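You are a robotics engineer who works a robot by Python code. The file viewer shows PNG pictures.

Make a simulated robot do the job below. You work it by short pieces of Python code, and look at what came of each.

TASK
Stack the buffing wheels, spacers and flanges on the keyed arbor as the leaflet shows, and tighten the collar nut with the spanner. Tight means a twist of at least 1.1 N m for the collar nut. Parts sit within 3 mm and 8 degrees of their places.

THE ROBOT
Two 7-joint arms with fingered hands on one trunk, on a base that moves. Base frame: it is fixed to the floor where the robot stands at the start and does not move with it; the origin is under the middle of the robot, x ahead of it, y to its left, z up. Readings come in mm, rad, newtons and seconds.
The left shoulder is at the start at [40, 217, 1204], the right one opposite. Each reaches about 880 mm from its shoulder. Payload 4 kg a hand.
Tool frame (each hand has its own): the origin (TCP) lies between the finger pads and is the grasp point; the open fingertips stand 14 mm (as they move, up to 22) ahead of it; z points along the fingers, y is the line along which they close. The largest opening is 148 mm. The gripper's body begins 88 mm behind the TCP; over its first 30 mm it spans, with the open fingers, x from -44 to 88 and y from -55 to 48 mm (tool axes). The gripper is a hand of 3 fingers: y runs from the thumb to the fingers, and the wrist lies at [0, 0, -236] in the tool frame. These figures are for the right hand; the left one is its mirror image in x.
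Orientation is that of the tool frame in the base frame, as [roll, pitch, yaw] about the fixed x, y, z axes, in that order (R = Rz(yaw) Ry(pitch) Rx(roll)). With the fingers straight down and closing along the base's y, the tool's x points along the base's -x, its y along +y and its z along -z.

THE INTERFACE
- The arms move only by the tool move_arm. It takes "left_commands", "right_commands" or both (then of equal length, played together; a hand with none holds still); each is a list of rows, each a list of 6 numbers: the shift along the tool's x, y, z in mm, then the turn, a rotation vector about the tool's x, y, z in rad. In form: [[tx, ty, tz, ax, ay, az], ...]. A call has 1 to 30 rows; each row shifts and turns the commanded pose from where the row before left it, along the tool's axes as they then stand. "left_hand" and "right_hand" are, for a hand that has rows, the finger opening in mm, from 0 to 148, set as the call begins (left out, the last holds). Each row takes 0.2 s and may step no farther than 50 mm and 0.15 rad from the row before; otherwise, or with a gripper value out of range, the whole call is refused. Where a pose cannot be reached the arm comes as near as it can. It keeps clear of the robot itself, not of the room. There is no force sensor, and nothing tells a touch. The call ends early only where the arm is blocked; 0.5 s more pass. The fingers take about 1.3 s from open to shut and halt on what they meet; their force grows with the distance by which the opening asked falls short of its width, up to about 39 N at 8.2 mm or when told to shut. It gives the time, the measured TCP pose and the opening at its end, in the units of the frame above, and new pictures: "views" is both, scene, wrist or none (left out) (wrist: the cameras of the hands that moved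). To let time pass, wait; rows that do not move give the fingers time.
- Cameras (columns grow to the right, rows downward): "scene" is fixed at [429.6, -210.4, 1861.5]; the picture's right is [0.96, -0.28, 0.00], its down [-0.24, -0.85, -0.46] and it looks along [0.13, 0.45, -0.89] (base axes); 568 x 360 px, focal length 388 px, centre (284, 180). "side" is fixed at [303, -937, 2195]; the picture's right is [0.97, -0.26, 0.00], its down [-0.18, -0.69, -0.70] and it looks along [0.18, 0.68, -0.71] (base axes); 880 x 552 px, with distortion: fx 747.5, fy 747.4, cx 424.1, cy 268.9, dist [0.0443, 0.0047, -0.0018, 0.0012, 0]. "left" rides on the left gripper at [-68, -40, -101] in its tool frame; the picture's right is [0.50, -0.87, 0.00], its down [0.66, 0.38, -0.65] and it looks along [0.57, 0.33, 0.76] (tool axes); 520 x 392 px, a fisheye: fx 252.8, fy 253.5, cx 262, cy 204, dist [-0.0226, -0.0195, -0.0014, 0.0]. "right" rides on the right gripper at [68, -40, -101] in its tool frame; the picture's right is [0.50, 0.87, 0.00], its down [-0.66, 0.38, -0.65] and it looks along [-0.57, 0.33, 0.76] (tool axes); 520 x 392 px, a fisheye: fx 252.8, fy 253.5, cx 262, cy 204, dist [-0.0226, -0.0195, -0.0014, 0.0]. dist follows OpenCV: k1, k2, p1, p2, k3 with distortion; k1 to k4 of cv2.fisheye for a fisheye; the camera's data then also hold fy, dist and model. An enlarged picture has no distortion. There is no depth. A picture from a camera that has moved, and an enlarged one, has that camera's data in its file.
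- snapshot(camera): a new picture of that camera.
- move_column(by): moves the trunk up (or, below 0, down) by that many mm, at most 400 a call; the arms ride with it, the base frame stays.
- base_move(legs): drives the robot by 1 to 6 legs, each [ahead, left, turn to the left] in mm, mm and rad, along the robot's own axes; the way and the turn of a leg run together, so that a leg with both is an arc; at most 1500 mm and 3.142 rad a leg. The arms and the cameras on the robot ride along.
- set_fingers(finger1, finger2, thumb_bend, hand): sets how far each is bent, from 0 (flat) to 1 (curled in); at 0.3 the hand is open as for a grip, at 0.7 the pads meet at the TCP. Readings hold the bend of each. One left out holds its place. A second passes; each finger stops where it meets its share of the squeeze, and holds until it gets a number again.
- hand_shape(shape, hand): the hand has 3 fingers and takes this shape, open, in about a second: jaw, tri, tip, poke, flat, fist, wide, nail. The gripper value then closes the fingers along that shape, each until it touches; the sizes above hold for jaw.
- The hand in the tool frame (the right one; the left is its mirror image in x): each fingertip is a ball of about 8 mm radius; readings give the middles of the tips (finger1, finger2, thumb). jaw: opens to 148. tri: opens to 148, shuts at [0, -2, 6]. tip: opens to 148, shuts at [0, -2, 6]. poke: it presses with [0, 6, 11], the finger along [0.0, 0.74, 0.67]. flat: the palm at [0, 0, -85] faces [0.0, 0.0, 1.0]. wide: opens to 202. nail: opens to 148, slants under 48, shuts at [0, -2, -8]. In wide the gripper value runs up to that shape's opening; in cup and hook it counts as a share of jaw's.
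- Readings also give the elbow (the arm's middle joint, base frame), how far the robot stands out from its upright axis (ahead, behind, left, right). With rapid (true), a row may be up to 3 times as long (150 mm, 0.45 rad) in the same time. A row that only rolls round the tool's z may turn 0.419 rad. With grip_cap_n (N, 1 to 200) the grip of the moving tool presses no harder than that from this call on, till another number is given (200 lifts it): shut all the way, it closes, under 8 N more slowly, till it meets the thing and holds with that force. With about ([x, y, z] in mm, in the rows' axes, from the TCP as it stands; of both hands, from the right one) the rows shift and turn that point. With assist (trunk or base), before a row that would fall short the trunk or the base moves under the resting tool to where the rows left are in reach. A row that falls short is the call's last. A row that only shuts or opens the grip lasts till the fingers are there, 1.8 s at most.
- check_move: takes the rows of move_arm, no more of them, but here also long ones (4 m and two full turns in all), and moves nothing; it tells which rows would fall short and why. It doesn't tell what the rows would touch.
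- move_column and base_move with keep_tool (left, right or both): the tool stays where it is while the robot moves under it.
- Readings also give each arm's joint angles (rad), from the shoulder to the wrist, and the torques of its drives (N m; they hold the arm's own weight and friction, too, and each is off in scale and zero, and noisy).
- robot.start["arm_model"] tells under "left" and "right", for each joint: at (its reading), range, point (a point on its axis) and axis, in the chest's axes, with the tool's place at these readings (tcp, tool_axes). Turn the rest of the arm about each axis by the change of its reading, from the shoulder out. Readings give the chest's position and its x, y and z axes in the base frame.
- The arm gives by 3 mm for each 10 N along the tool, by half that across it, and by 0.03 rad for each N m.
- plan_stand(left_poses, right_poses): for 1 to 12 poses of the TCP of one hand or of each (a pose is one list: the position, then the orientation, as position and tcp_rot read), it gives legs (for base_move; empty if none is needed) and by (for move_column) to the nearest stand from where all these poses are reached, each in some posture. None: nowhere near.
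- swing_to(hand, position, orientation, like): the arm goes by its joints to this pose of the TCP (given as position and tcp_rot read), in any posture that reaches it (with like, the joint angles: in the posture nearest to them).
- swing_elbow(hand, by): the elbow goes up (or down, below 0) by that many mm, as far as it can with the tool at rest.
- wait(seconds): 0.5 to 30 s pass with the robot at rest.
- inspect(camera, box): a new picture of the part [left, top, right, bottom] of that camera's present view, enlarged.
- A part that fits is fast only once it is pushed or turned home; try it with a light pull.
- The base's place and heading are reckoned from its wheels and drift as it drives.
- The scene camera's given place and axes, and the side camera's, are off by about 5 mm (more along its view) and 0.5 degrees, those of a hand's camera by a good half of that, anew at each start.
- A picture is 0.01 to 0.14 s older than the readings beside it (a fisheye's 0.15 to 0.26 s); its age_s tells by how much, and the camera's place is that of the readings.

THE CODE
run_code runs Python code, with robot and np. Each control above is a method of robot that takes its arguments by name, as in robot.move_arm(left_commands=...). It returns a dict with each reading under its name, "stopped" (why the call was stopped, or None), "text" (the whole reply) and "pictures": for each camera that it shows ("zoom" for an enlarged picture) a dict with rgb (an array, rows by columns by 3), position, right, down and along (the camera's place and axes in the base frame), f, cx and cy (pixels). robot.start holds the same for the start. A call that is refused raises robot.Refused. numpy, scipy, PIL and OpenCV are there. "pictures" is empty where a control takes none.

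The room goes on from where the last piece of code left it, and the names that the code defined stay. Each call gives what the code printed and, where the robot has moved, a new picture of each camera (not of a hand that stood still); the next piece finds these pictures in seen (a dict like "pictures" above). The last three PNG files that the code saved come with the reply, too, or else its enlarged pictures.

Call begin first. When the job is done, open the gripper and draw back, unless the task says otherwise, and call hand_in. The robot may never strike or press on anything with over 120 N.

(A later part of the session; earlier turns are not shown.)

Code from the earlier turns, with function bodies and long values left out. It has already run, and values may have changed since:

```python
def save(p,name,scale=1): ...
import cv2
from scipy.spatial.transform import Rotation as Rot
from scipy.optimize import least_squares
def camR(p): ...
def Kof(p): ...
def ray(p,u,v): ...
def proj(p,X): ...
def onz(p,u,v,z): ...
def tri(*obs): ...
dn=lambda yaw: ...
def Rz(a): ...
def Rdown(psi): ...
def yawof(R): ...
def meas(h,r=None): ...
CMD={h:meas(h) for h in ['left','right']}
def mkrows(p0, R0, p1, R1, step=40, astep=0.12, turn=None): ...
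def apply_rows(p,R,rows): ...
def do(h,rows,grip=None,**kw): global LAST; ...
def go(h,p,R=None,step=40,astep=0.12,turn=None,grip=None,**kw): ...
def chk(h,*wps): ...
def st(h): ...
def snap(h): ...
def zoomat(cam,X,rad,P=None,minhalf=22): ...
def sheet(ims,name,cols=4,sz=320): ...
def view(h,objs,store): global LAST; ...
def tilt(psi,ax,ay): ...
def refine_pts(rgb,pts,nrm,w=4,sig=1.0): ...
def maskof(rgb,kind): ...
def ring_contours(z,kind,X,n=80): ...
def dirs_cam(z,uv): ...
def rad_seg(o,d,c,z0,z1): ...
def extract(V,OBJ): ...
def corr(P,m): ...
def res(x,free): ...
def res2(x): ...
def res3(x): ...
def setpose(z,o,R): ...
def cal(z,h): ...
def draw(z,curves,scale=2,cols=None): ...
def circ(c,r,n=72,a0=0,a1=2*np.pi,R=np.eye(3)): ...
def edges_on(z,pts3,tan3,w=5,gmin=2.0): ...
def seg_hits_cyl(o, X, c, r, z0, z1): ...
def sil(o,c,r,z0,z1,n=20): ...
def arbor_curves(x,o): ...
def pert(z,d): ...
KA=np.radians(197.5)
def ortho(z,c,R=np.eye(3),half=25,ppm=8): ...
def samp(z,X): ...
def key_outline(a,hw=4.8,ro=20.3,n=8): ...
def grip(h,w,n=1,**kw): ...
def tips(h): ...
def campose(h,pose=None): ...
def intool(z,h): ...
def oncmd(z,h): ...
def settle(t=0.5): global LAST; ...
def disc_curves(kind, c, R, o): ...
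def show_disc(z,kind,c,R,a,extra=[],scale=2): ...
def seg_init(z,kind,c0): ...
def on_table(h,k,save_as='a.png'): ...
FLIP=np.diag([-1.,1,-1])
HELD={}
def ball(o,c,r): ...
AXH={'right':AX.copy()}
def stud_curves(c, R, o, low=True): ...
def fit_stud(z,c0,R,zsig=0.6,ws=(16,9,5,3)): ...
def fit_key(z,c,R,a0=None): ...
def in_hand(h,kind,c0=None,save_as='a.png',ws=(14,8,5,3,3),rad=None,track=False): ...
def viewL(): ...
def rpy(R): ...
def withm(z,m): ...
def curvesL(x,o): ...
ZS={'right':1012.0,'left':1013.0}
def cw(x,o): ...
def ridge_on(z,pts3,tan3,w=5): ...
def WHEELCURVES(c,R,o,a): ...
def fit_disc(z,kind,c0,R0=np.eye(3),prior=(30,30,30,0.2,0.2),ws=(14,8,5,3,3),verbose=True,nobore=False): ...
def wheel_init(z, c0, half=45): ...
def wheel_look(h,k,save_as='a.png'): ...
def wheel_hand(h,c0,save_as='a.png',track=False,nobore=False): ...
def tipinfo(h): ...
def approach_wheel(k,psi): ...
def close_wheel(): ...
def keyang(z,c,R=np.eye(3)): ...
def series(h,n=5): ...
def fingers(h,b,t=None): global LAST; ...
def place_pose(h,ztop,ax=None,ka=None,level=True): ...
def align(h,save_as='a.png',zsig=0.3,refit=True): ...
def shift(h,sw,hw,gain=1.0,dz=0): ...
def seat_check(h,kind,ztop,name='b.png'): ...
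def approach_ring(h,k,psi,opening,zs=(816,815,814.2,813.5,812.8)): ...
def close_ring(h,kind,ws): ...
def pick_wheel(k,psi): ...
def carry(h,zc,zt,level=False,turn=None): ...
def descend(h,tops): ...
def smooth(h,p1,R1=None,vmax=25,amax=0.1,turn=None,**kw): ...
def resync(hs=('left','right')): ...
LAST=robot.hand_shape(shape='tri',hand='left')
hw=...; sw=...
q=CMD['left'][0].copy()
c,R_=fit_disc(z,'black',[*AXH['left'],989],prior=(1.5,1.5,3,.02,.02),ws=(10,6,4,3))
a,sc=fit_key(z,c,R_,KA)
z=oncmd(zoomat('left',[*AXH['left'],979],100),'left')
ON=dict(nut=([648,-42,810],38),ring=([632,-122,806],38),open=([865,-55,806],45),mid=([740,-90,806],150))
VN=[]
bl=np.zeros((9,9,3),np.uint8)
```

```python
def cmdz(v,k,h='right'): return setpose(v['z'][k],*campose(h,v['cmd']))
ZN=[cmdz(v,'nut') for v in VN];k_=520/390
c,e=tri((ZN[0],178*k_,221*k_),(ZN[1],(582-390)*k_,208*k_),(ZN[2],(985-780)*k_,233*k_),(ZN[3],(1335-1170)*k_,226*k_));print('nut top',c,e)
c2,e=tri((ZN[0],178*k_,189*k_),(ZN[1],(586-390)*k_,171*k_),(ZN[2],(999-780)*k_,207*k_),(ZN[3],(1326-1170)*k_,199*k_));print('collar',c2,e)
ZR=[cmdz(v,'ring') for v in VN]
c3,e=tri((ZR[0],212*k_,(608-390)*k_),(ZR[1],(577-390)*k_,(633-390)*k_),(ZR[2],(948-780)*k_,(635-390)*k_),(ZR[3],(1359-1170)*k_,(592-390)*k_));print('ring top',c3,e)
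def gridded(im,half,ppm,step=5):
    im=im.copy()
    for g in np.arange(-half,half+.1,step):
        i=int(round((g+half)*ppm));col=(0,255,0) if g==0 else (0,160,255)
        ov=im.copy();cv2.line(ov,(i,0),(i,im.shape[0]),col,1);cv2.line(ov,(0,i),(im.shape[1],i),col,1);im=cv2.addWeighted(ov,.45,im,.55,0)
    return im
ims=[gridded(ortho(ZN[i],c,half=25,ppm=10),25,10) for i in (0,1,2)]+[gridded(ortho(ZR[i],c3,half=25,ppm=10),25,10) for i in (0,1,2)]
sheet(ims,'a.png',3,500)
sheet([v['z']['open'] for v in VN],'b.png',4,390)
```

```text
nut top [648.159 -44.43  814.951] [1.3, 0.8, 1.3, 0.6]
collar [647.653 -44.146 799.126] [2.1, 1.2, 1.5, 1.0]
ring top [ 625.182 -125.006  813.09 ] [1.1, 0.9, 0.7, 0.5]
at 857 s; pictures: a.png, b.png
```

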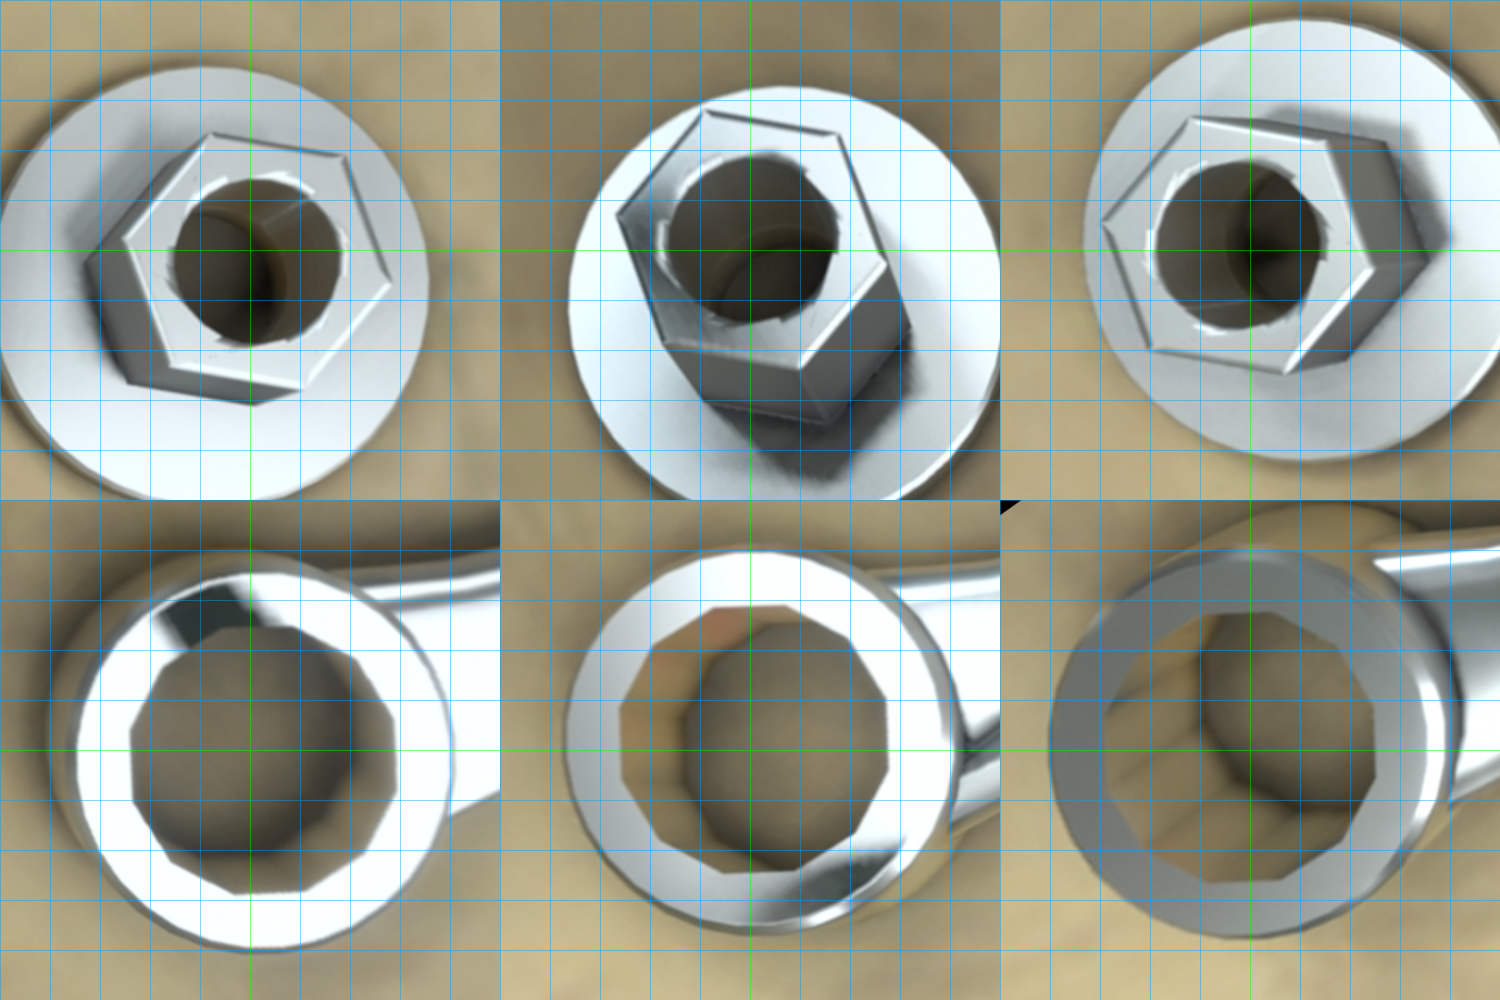

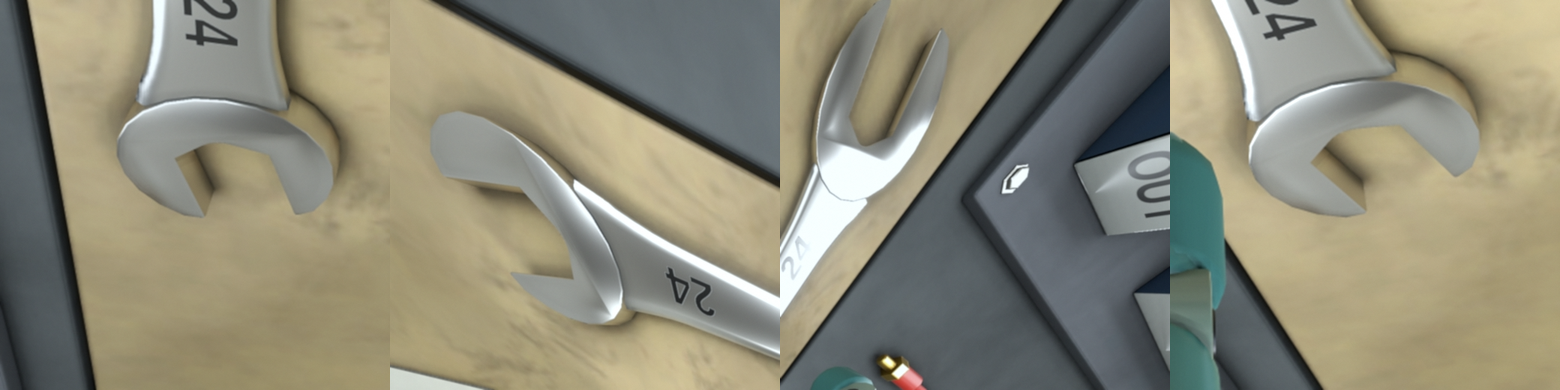

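```python
def hexpts(rc,a,n=8,m=0.15):
    V=[np.array([np.cos(a+k*np.pi/3),np.sin(a+k*np.pi/3),0])*rc for k in range(7)];s=np.linspace(m,1-m,n)[:,None]
    return [V[k]*(1-s)+V[k+1]*s for k in range(6)]
NUT=dict(rc=13.7,rb=8.3,Rc=24.,hh=14.)
def nut_local(ol,a,N=NUT):
    az=np.arctan2(ol[1],ol[0])
    return hexpts(N['rc'],a)+[circ([0,0,0],N['rb'],24),circ([0,0,-N['hh']],N['Rc'],40,az-2.2,az+2.2)]
def gather(z,cur,w):
    P=np.vstack(cur);Tn=np.vstack([np.gradient(c,axis=0) for c in cur]);return (P,*edges_on(z,P,Tn/np.linalg.norm(Tn,axis=1)[:,None],w=w))
x=np.r_[c,np.radians(-10),13.7,8.3,24,14];dn_=np.zeros((4,6))
for i,sh in enumerate([(0.8,-1.1),(0.3,1.1),(-1.2,0.5)]): dn_[i,:2]=-np.array(sh)
def cn(x,o): return [x[:3]+k for k in nut_local(o-x[:3],x[3],dict(rc=x[4],rb=x[5],Rc=x[6],hh=x[7]))]
for w in (12,8,6,4,3):
    obs=[(vi,z0,*gather(pert(z0,dn_[vi]),cn(x,pert(z0,dn_[vi])['position']),w)[1:]) for vi,z0 in enumerate(ZN)]
    def f(y):
        out=[];d=y[8:].reshape(-1,6)
        for vi,z0,p,n,ok in obs:
            z=pert(z0,d[vi]);r=((proj(z,np.vstack(cn(y[:8],z['position'])))-p)*n).sum(1)[ok]/(w/5);out.append(np.sign(r)*np.sqrt(np.log1p(r*r))/2)
        return np.r_[np.concatenate(out),d[:,:3].ravel()/0.7,d[:,3:].ravel()/2.5]
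    s=least_squares(f,np.r_[x,dn_.ravel()],x_scale='jac');x=s.x[:8];dn_=s.x[8:].reshape(-1,6);print(x,np.degrees(x[3]))
print(dn_);xn=x.copy();NUT.update(rc=x[4],rb=x[5],Rc=x[6],hh=x[7])
sheet([draw(pert(z,dn_[i]),cn(x,pert(z,dn_[i])['position']),1) for i,z in enumerate(ZN)],'a.png',4,390)
```

```text
[648.123 -44.741 815.825  -0.181  13.518   8.347  23.408  12.852] -10.388792739543558
[648.109 -44.757 815.883  -0.182  13.525   8.348  23.386  12.733] -10.455319863355216
[648.074 -44.764 815.925  -0.183  13.517   8.346  23.354  12.592] -10.458493747050685
[648.081 -44.768 815.909  -0.182  13.516   8.35   23.329  12.426] -10.444663813217751
[648.055 -44.739 815.763  -0.181  13.473   8.387  23.315  12.177] -10.35043657443233
[[-0.407  0.763  0.249  1.528  0.043  0.821]
 [-0.362 -0.6    0.318 -0.8    0.578  0.993]
 [ 0.176 -0.341 -0.122 -1.99  -0.305  0.311]
 [ 0.596  0.178 -0.444  0.429 -1.851 -0.119]]
at 857 s; pictures: a.png
```

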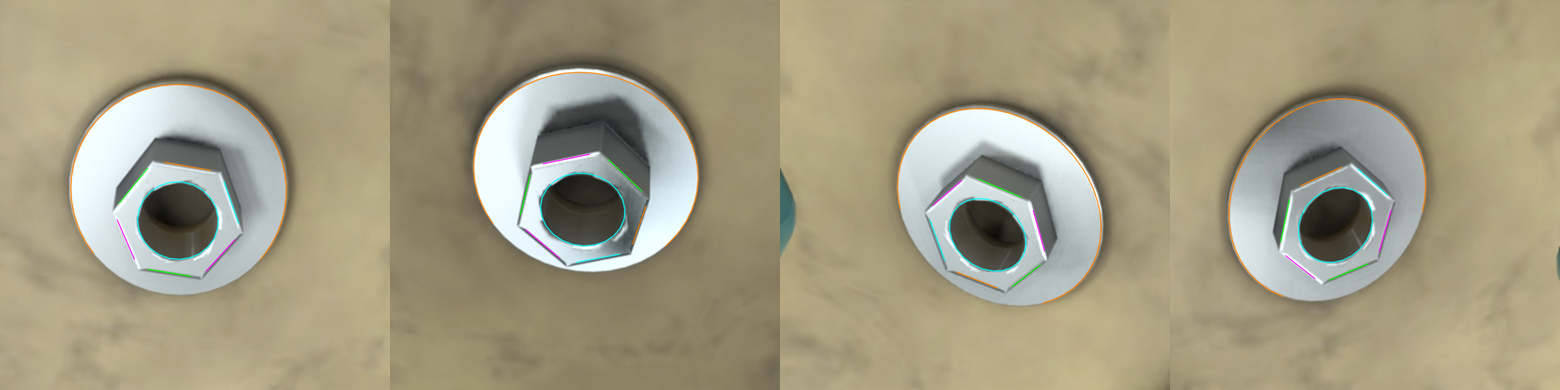

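```python
PSI=-0.6
def spin_to(h,p,psi,**kw):
    global PSI
    smooth(h,p,psi,turn=psi-PSI,**kw);PSI=psi
def fit_nut(z,c0,R0,a0,prior=(3,3,2,.05,.05,.3),ws=(14,9,6,4,3),collar=True,verbose=True):
    x=np.zeros(6);o=z['position'];c0=np.array(c0,float)
    def pose(x): return c0+x[:3],R0@Rot.from_rotvec([x[3],x[4],0]).as_matrix()@Rz(a0+x[5])
    for w in ws:
        c,R=pose(x);loc=nut_local(R.T@(o-c),0)
        if not collar: loc=loc[:-1]
        P,p,n,ok=gather(z,[c+k@R.T for k in loc],w);L=np.vstack(loc)
        def f(x):
            c,R=pose(x);r=((proj(z,L@R.T+c)-p)*n).sum(1)[ok]/(w/5)
            return np.r_[np.sign(r)*np.sqrt(np.log1p(r*r))/2,x/np.array(prior)]
        x=least_squares(f,x,x_scale=[1,1,1,.02,.02,.02]).x
    c,R=pose(x);r=((proj(z,L@R.T+c)-p)*n).sum(1)[ok]
    if verbose: print(' nut',c,'tilt',np.degrees(x[3:5]),'ang %.1f'%np.degrees(a0+x[5]),'inl %d/%d'%((abs(r)<1.5).sum(),len(L)))
    return c,R,a0+x[5]
def show_nut(z,c,R,extra=[]): return draw(z,[c+k@R.T for k in nut_local(R.T@(z['position']-c),0)]+extra)
def nut_hand(c0,a0,name='a.png',**kw):
    z=intool(zoomat('right',np.array(c0)+[0,0,5],30,intool(snap('right'),'right')),'right');c,R,a=fit_nut(z,c0,FLIP,a0,**kw)
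    if name: save(show_nut(z,c,R),name,0.6)
    HELD['right']=dict(c=c,R=R,a=a,kind='nut');return z
spin_to('right',[620,0,1080],np.radians(110),vmax=45,amax=0.14);spin_to('right',[568,309,1060],np.radians(230),vmax=45,amax=0.14);settle()
z=oncmd(zoomat('right',[568,309,979],100),'right');c=wheel_init(z,[568,309,978],15);c,R_=fit_disc(z,'wheel',c,prior=(3,3,3,.02,.02),ws=(8,5,3),nobore=True)
z=oncmd(zoomat('right',[568,309,1005],26),'right');cs,n,N=fit_stud(z,[c[0],c[1],c[2]+34.6],np.eye(3),0.7,ws=(20,12,7,4,3));print('stud',cs,n)
save(draw(z,stud_curves(cs,np.eye(3),z['position'])),'c.png',0.6)
AXH['right']=cs[:2].copy();ZS['right']=cs[2]
smooth('right',[630,-20,1060],vmax=45,grip=40);smooth('right',[xn[0],xn[1],850],vmax=35);settle()
z=oncmd(zoomat('right',xn[:3]-[0,0,5],40),'right');c,R_,a=fit_nut(z,xn[:3],np.eye(3),xn[3],prior=(5,5,2,.01,.01,.3));save(show_nut(z,c,R_),'a.png',0.6);st('right')
```

```text
 fit [566.816 309.904 977.622] tilt [0.101 0.156] inl 130/320 med 0.03
stud [ 566.232  309.671 1012.348] 63
 nut [646.719 -43.029 817.188] tilt [0.387 0.182] ang -10.5 inl 90/112
right p [649.1 -45.2 849.4] yaw -130.1 err [ 1.045 -0.461 -0.6  ] rot err(deg) [-0.066  0.011 -0.095] grip 39.5 q [1.539, 1.052, -1.93, 1.829, -2.098, 1.419, -1.758] chest z 1207.6
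at 876 s; pictures: scene, right, side, c.png, a.png
```

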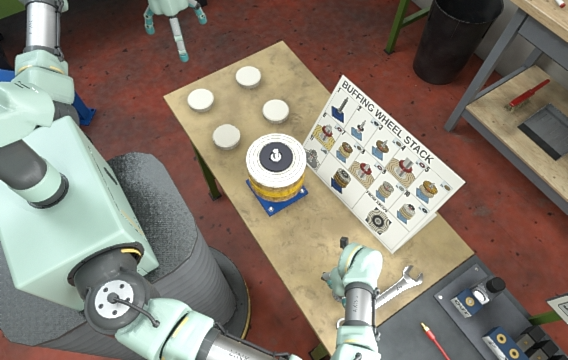

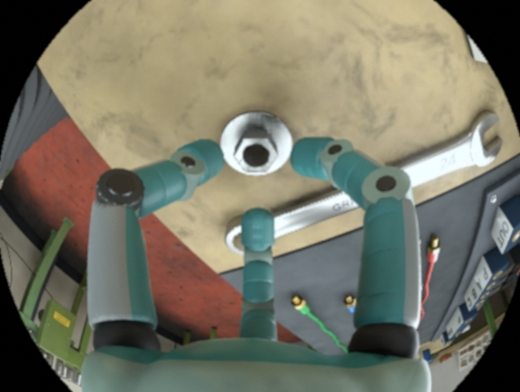

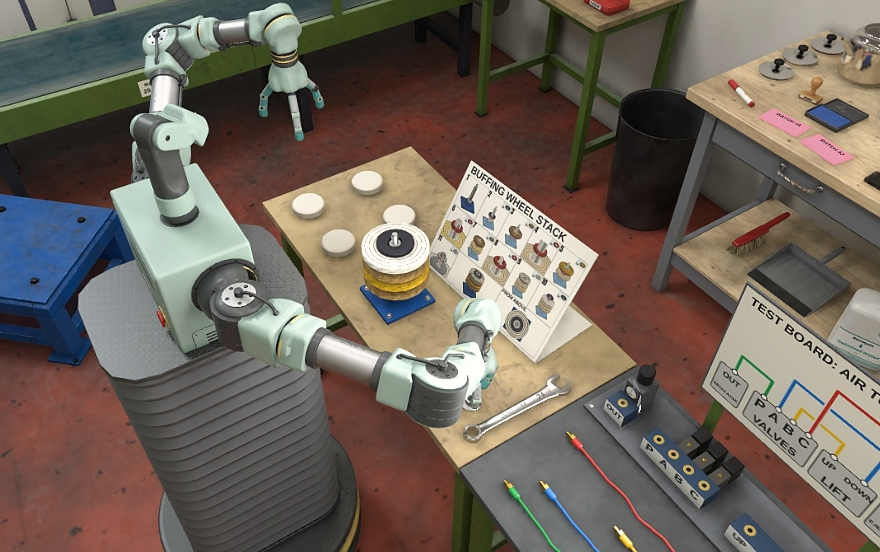

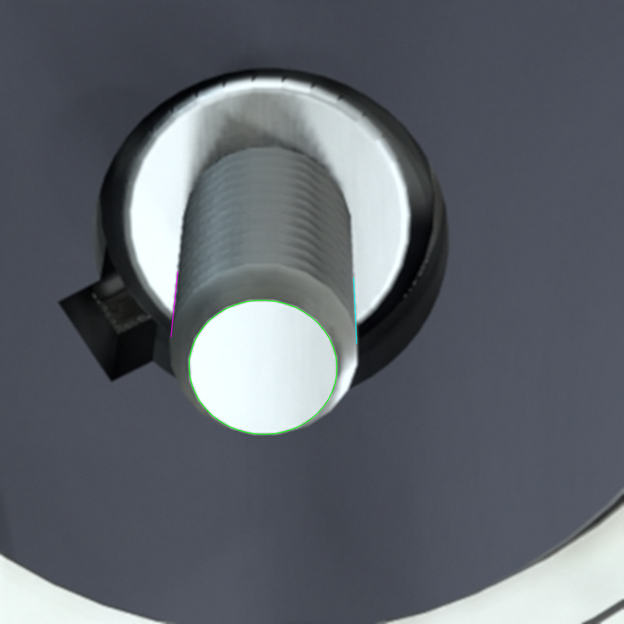

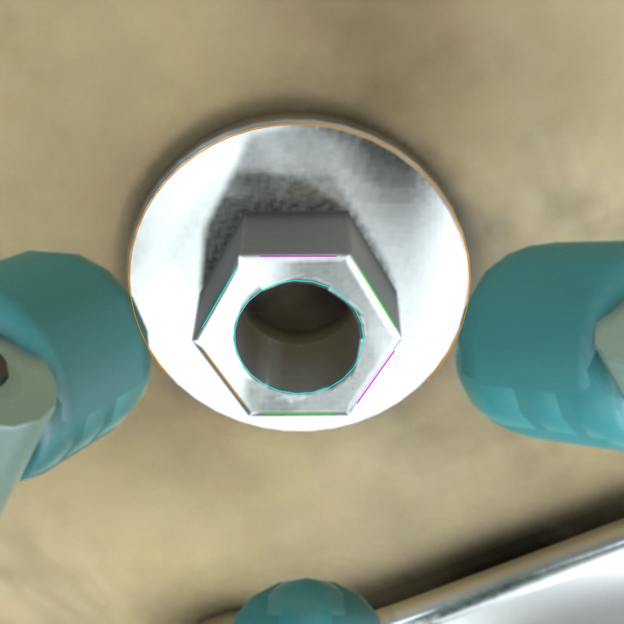

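```python
cN=np.array([647.2,-43.6,816.3])
smooth('right',[cN[0],cN[1],826],vmax=8,grip=33);settle()
nut_hand([0,0,10],a-PSI+np.pi*4/3)
c_=HELD['right']['c'];print('ang in hand',np.degrees(HELD['right']['a'])%60)
p,R=CMD['right'];w=p+R@c_
smooth('right',[w[0],w[1],w[2]+4.3],vmax=4);settle();st('right');nut_hand([0,0,4.3],HELD['right']['a'],'a.png',collar=False)
for w_ in (26,22,17):
    grip('right',w_,2);settle();print(w_,end='');tipinfo('right')
nut_hand(HELD['right']['c'],HELD['right']['a'],'b.png',collar=False)
smooth('right',CMD['right'][0]+[0,0,8],vmax=3);settle(2);tipinfo('right');z=nut_hand(HELD['right']['c'],HELD['right']['a'],'c.png',collar=False)
```

```text
nut [ 0.861 -0.764  9.96 ] tilt [-1.386  1.828] ang 0.0 inl 81/112
ang in hand 0.03338537884517953
right p [648.4 -42.3 819.9] yaw -130.1 err [ 1.232  0.15  -0.44 ] rot err(deg) [-0.066  0.011 -0.095] grip 32.0 q [1.468, 1.028, -1.93, 1.794, -2.117, 1.353, -1.724] chest z 1207.6
 nut [-1.278  1.073  4.885] tilt [ 0.927 -1.963] ang 0.2 inl 61/72
26 grip 26.8 r [19.277 19.586 19.101] z [4.7 5.8 4.9] tcp [648.5, -42.3, 820.1]
22 grip 25.1 r [17.356 17.395 16.211] z [3.5 4.2 4.4] tcp [648.5, -42.4, 819.7]
17 grip 25.8 r [17.356 17.809 16.801] z [3.5 3.2 4.4] tcp [648.5, -42.4, 819.7]
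 nut [-0.656  0.667  4.185] tilt [ 0.137 -0.395] ang 7.7 inl 45/72
 grip 26.0 r [17.356 17.809 16.801] z [3.5 3.2 4.4] tcp [646.7, -41.7, 827.3]
 nut [-0.305  0.418  3.462] tilt [0.955 0.47 ] ang 5.4 inl 45/72
at 887 s; pictures: scene, right, side, a.png, b.png, c.png
```

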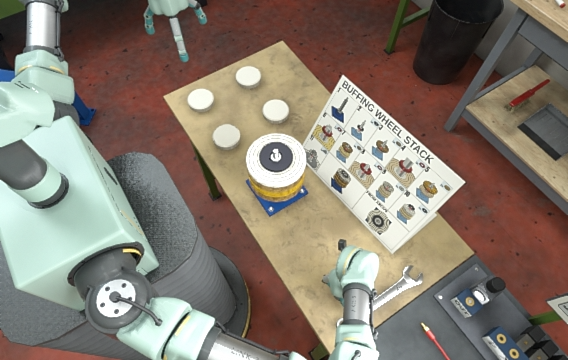

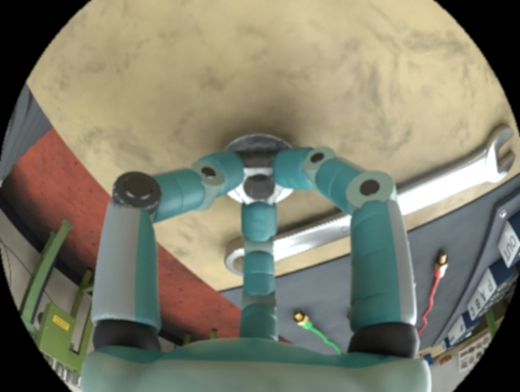

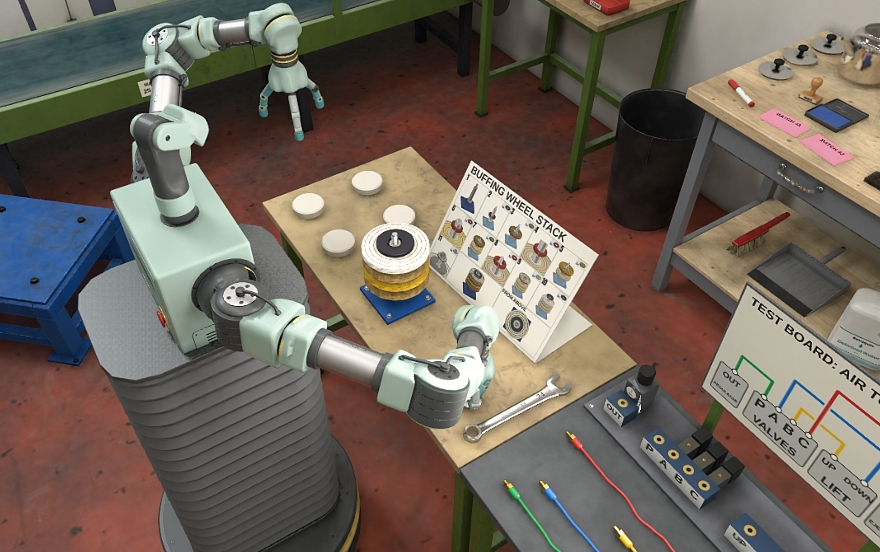

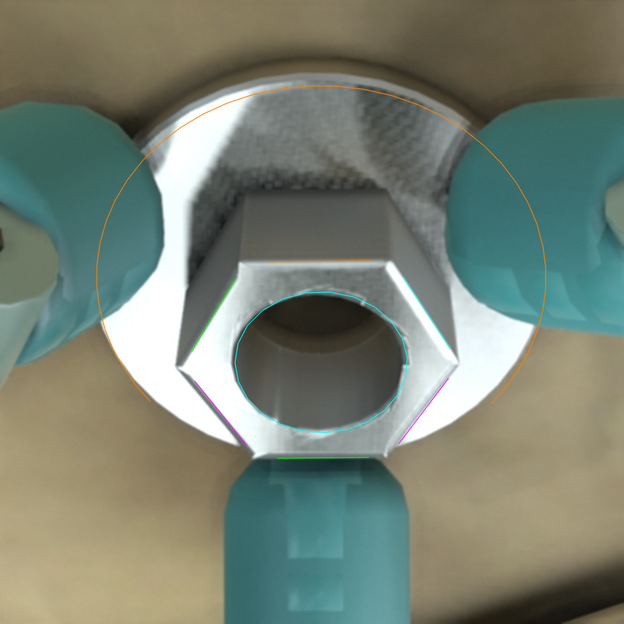

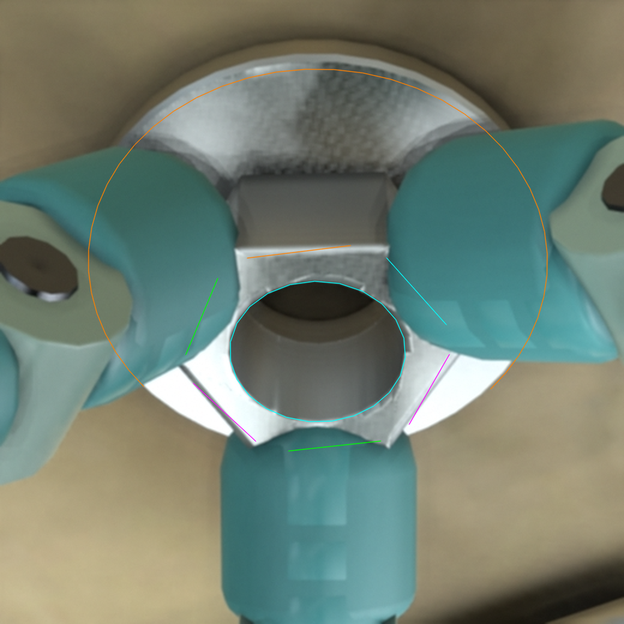

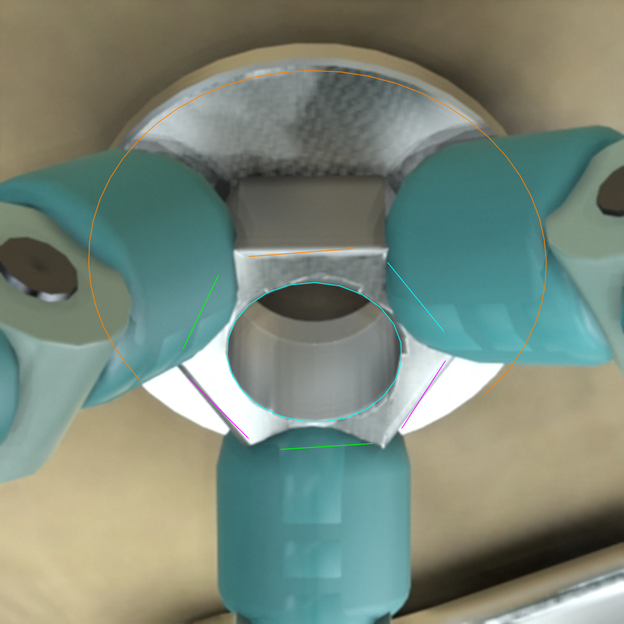

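```python
NUT.update(hh=13.2,Rc=23.6)
def fit_nut(z,c0,R0,a0,prior=(3,3,2,.05,.05,.3),ws=(14,9,6,4,3),collar=True,verbose=True,gripped=False):
    x=np.zeros(6);o=z['position'];c0=np.array(c0,float)
    def pose(x): return c0+x[:3],R0@Rot.from_rotvec([x[3],x[4],0]).as_matrix()@Rz(a0+x[5])
    for w in ws:
        c,R=pose(x);ol=R.T@(o-c);loc=nut_local(ol,0);az=np.arctan2(ol[1],ol[0])
        if gripped:
            k0=int(np.round((az-np.pi/6)/(np.pi/3)))%6;loc=[loc[k0],loc[(k0+2)%6],loc[(k0+4)%6],loc[k0]-[0,0,NUT['hh']-.2]+0.4*loc[k0]/12,loc[6]]
        elif not collar: loc=loc[:-1]
        P,p,n,ok=gather(z,[c+k@R.T for k in loc],w);L=np.vstack(loc)
        if gripped: ok[24:32]=False
        def f(x):
            c,R=pose(x);r=((proj(z,L@R.T+c)-p)*n).sum(1)[ok]/(w/5)
            return np.r_[np.sign(r)*np.sqrt(np.log1p(r*r))/2,x/np.array(prior)]
        x=least_squares(f,x,x_scale=[1,1,1,.02,.02,.02]).x
    c,R=pose(x);r=((proj(z,L@R.T+c)-p)*n).sum(1)[ok]
    if verbose: print(' nut',c,'tilt',np.degrees(x[3:5]),'ang %.1f'%np.degrees(a0+x[5]),'inl %d/%d'%((abs(r)<1.5).sum(),len(L)))
    return c,R,a0+x[5]
def rings_fit(z,c0,R0,ws=(8,5,3),zsig=3):
    x=np.zeros(5);c0=np.array(c0,float)
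    def pose(x): return c0+x[:3],R0@Rot.from_rotvec([x[3],x[4],0]).as_matrix()
    loc=[circ([0,0,0],r,120) for r in (50.85,61.8,71.8)];L=np.vstack(loc);Tl=np.vstack([np.gradient(k,axis=0) for k in loc]);Tl/=np.linalg.norm(Tl,axis=1)[:,None]
    for w in ws:
        c,R=pose(x);p,n,ok=ridge_on(z,L@R.T+c,Tl@R.T,w=w)
        ok&=samp(z,(L*(1+2.5/60))@R.T+c).min(1)>110
        def f(x):
            c,R=pose(x);r=((proj(z,L@R.T+c)-p)*n).sum(1)[ok]/(w/6);return np.r_[np.sign(r)*np.sqrt(np.log1p(r*r))/2,x/np.array([4,4,zsig,.005,.005])]
        x=least_squares(f,x,x_scale=[1,1,1,.02,.02]).x
    c,R=pose(x);r=((proj(z,L@R.T+c)-p)*n).sum(1)[ok];return c,R,(abs(r)<1).sum()
WC=np.array([566.8,309.9,977.6]);STOFF=cs-np.array([566.816,309.904,977.622])
def wheel_ref(h='right',name=None):
    z=oncmd(zoomat(h,WC,90,oncmd(snap(h),h)),h);c,R,n=rings_fit(z,WC,np.eye(3))
    if name: save(draw(z,[circ(c,r,R=R) for r in (50.85,61.8,71.8)]),name,0.6)
    return c,n
def nut_state(name='a.png'):
    H=HELD['right'];nut_hand(H['c'],H['a'],name,gripped=True,prior=(1.5,1.5,1,.03,.03,.2),ws=(10,6,4,3));H=HELD['right']
    p,R=CMD['right'];c,n=wheel_ref('right','b.png');w=p+R@H['c']
    print(' wheel',c,n,'| nut top above wheel %.2f'%(w[2]-c[2]),'offset to stud',(c+STOFF-w)[:2],'| meas-cmd',meas('right')[0]-p,'q7 torque',LAST['right_joint torques'][6]);return w,c
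nut_hand([-0.5,0.5,3.6],0.0,'c.png',gripped=True,prior=(1.5,1.5,1,.03,.03,.2),ws=(10,6,4,3))
def nut_tcp(top,psi,ax):
    R=Rdown(psi);return np.r_[ax,top]-R@HELD['right']['c']
q=CMD['right'][0].copy();q[2]=1060;smooth('right',q,vmax=40)
spin_to('right',nut_tcp(1055,np.radians(290),AXH['right']),np.radians(290),vmax=40,amax=0.14)
smooth('right',nut_tcp(1034,PSI,AXH['right']),vmax=10);settle();st('right')
w,c=nut_state()
```

```text
nut [0.284 0.301 2.926] tilt [ 1.307 -0.401] ang 0.6 inl 43/56
right p [ 565.6  307.7 1037. ] yaw -69.9 err [-0.447 -1.601  0.074] rot err(deg) [ 0.012 -0.032  0.065] grip 25.9 q [1.845, 0.209, -1.731, 1.655, -1.852, 1.742, -2.334] chest z 1207.0
 nut [ 0.705 -0.055  2.059] tilt [ 1.974 -0.556] ang 1.0 inl 41/56
 wheel [567.621 309.727 977.882] 239 | nut top above wheel 56.99 offset to stud [ 1.283 -0.45 ] | meas-cmd [-0.447 -1.601  0.074] q7 torque 0.07
at 895 s; pictures: scene, right, side, c.png, a.png, b.png
```

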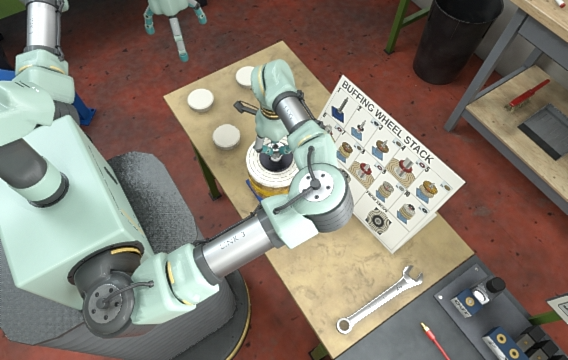

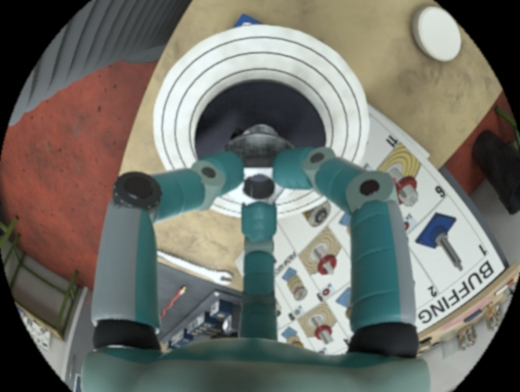

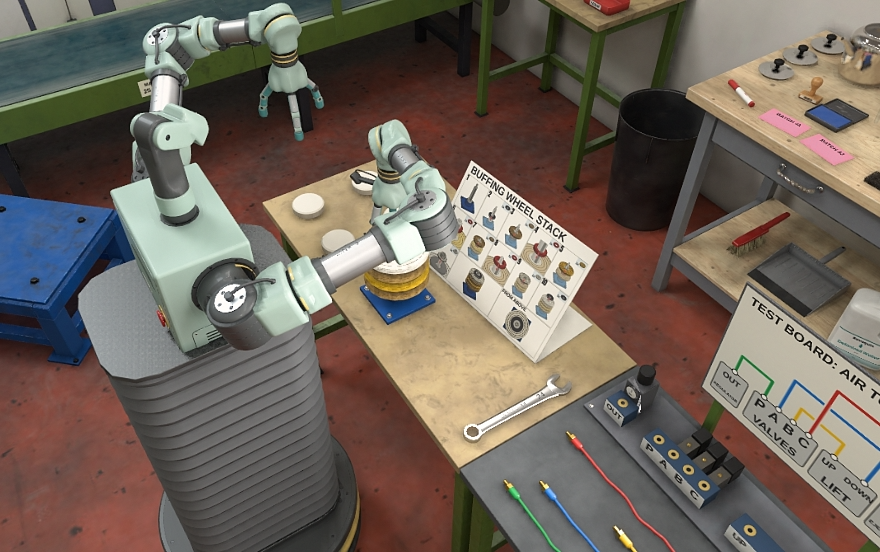

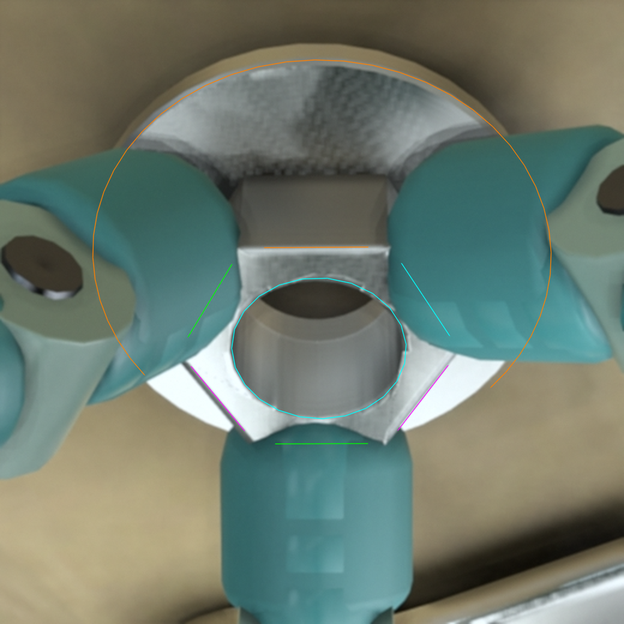

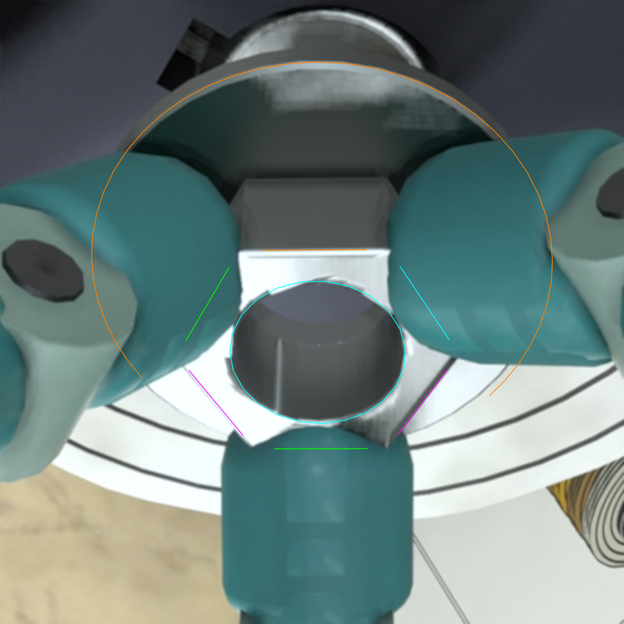

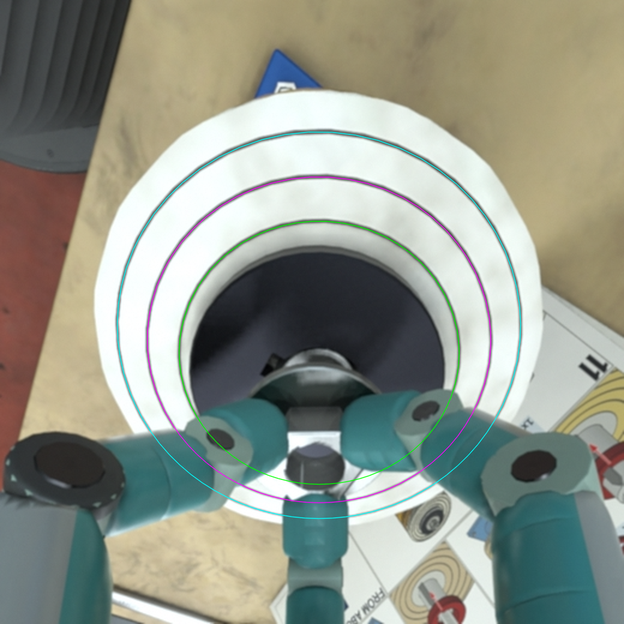

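```python
u=np.array([np.cos(np.radians(112)),np.sin(np.radians(112)),0]);Ro=Rot.from_rotvec(np.radians(38)*np.array([-u[1],u[0],0])).as_matrix()@Rdown(np.radians(142.5))
po=np.r_[AXH['right'],1000]+u*260
print(po,chk('left',(po+[0,0,80],Ro),(po,Ro)))
smooth('left',po+[0,0,80],Ro,vmax=35);smooth('left',po,Ro,vmax=25);settle();st('left')
def side_view(name='c.png',zc=1008,rad=36):
    z=oncmd(zoomat('left',[567.2,308.8,zc],rad,oncmd(snap('left'),'left')),'left')
    if name: save(z['rgb'][::-1,::-1],name,1.5)
    return z
zs=side_view(rad=45);print(zs['position'])
```

```text
[ 468.835  550.738 1000.   ] every row is in reach
left fingertips at the last pose, as now bent (base frame): [[396.0, 550.0, 971.0], [493.0, 491.0, 1042.0], [521.0, 601.0, 970.0]]
left p [468.3 549.3 998.6] yaw 136.9 err [-0.535 -1.438 -1.4  ] rot err(deg) [ 0.132  0.131 -0.034] grip 139.3 q [1.496, 1.237, -1.536, 1.888, -1.454, 1.314, 0.778] chest z 1207.0
[ 426.79   657.615 1027.824]
at 901 s; pictures: scene, left, side, c.png
```

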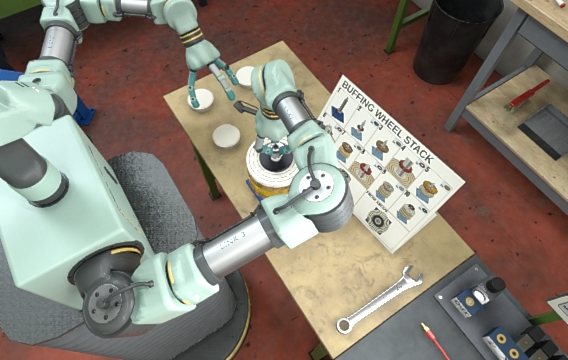

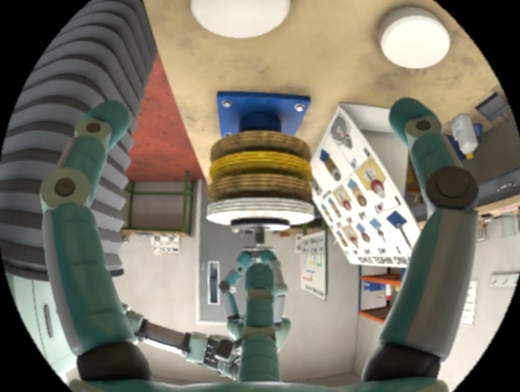

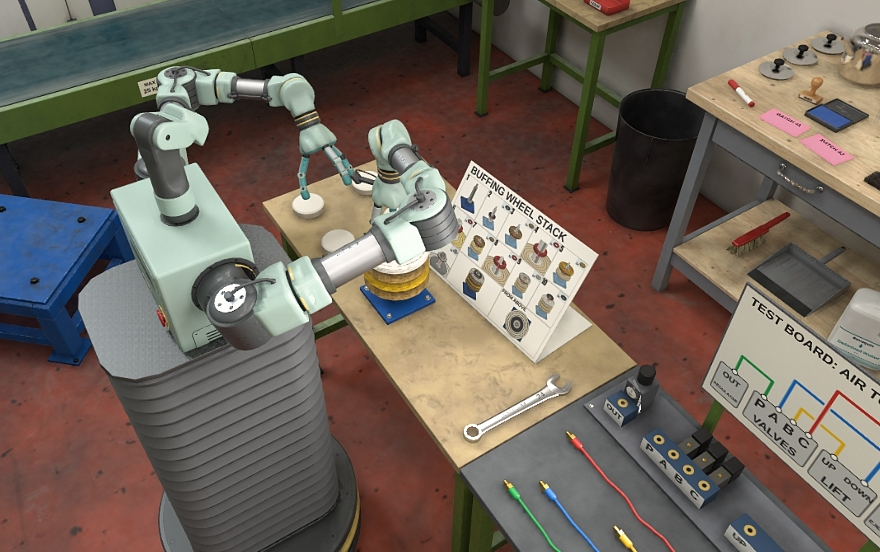

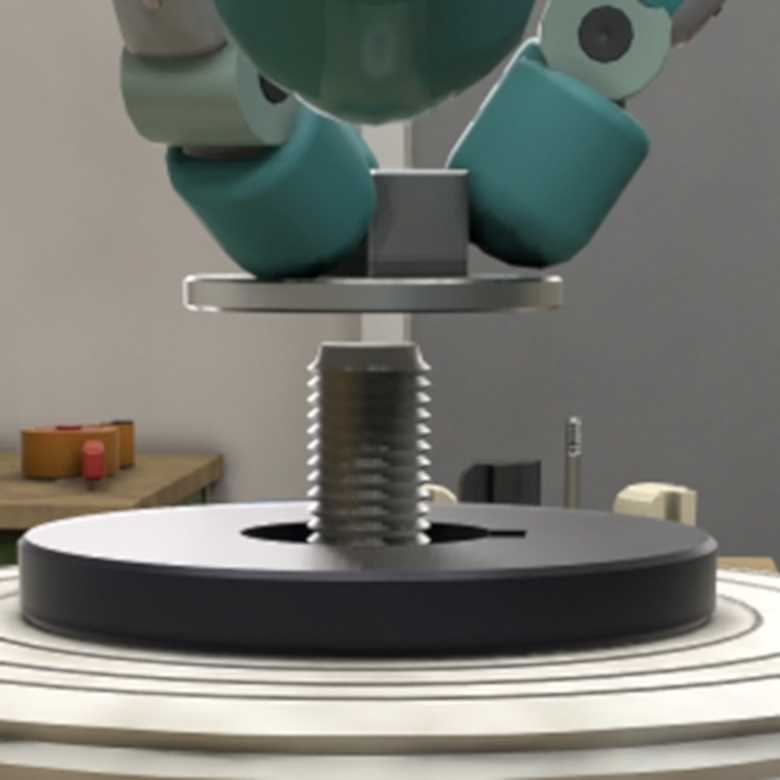

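```python
CN=np.array([-0.4,0.65,3.9]);HELD['right']['c']=CN.copy()
p,R=CMD['right'];w=p+R@CN;off=(c+STOFF-w)[:2];print(off,off@[np.cos(0.384),np.sin(0.384)])
smooth('right',p+np.r_[off*0.8,-2.5],vmax=3);settle()
ims=[]
def rep():
    p,R=CMD['right'];c,n=wheel_ref('right');w=p+R@CN
    print('cmd z %.1f psi %.0f | hand: nut-top above wheel %.2f (cmd %.2f)'%(p[2],np.degrees(PSI),w[2]-c[2],w[2]-WC[2]),'off',(c+STOFF-w)[:2],'| meas-cmd',meas('right')[0]-p,'tq',LAST['right_joint torques'][6],'grip',LAST['right_grip_width'])
    return w,c
for dz in (0,-2.5,-2,-1.5):
    if dz: smooth('right',CMD['right'][0]+[0,0,dz],vmax=2);settle()
    w,c=rep();ims.append(side_view(None)['rgb'][::-1,::-1])
sheet(ims,'a.png',2,520)
```

```text
[0.243 0.347] 0.35480506880651663
cmd z 1034.4 psi 290 | hand: nut-top above wheel 52.46 (cmd 52.93) off [-0.03 -0.09] | meas-cmd [ 0.559  0.422 -0.326] tq 0.07 grip 25.7
cmd z 1031.9 psi 290 | hand: nut-top above wheel 49.75 (cmd 50.43) off [-0.259 -0.459] | meas-cmd [ 0.959  0.522 -0.626] tq 0.05 grip 25.7
cmd z 1029.9 psi 290 | hand: nut-top above wheel 48.19 (cmd 48.43) off [-0.704  0.143] | meas-cmd [ 0.459 -2.078 -0.026] tq 0.02 grip 25.7
cmd z 1028.4 psi 290 | hand: nut-top above wheel 46.41 (cmd 46.93) off [-0.883  0.189] | meas-cmd [ 1.059 -1.378 -0.326] tq 0.06 grip 25.9
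at 907 s; pictures: scene, right, side, a.png
```

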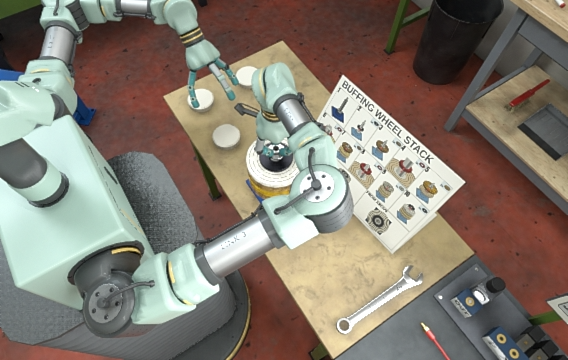

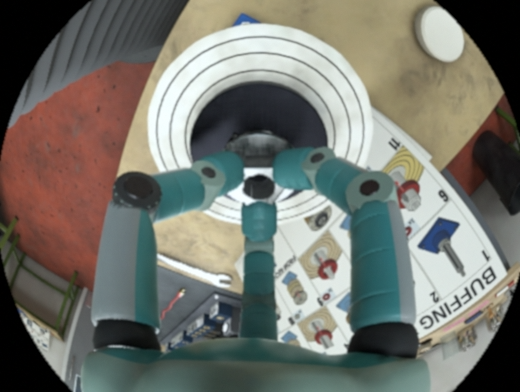

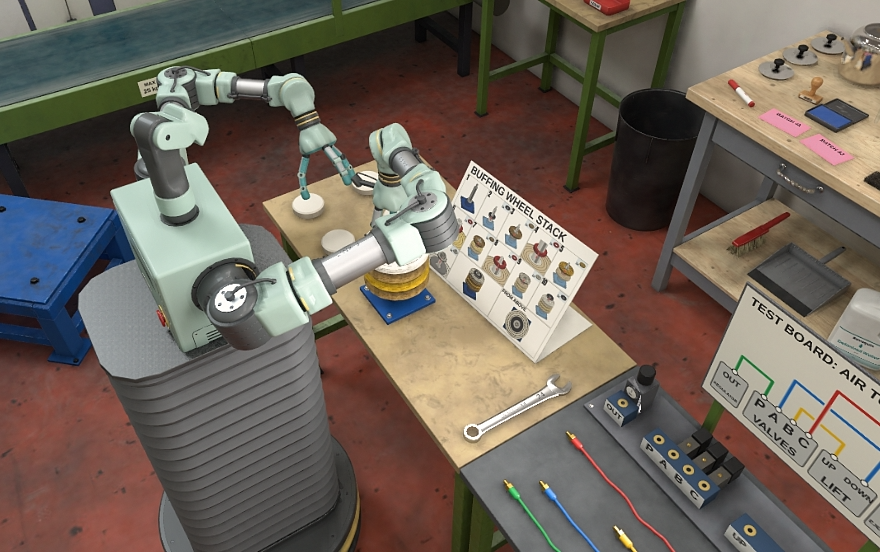

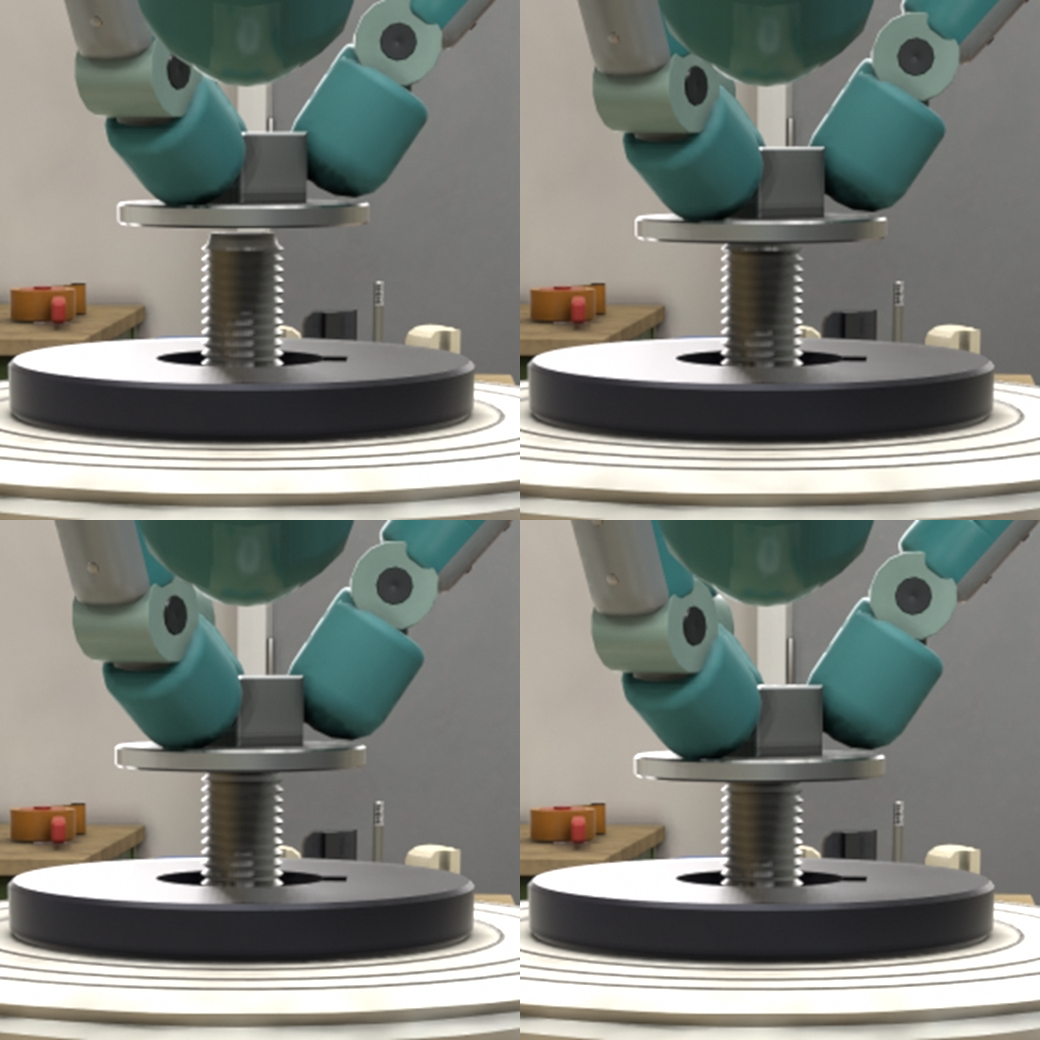

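```python
smooth('right',CMD['right'][0]+[-0.5,0.1,0],vmax=2)
ims=[]
for i in range(12):
    smooth('right',CMD['right'][0]+[0,0,-1.5],vmax=2);settle()
    w,c=rep();ims.append(side_view(None)['rgb'][::-1,::-1])
    if WC[2]-c[2]>0.9: break
sheet(ims[-4:],'a.png',2,520)
nut_hand(CN,HELD['right']['a'],'b.png',gripped=True,prior=(1,1,.5,.01,.01,.2),ws=(10,6,4,3));
```

```text
cmd z 1026.9 psi 290 | hand: nut-top above wheel 45.68 (cmd 45.43) off [-0.151 -0.619] | meas-cmd [ 0.359 -0.278  0.174] tq 0.07 grip 25.9
cmd z 1025.4 psi 290 | hand: nut-top above wheel 44.04 (cmd 43.93) off [-0.492 -0.091] | meas-cmd [ 1.459 -0.678  0.474] tq 0.08 grip 25.9
cmd z 1023.9 psi 290 | hand: nut-top above wheel 42.54 (cmd 42.43) off [0.087 0.146] | meas-cmd [ 0.159 -0.978  0.174] tq 0.07 grip 25.9
cmd z 1022.4 psi 290 | hand: nut-top above wheel 41.00 (cmd 40.93) off [ 0.035 -0.067] | meas-cmd [-1.241  0.222  0.874] tq 0.06 grip 25.9
cmd z 1020.9 psi 290 | hand: nut-top above wheel 40.43 (cmd 39.43) off [-0.195  0.1  ] | meas-cmd [0.559 0.222 1.474] tq 0.11 grip 25.8
 nut [-0.245  0.496  3.443] tilt [ 0.057 -0.413] ang -4.5 inl 29/56
at 913 s; pictures: scene, right, side, a.png, b.png
```

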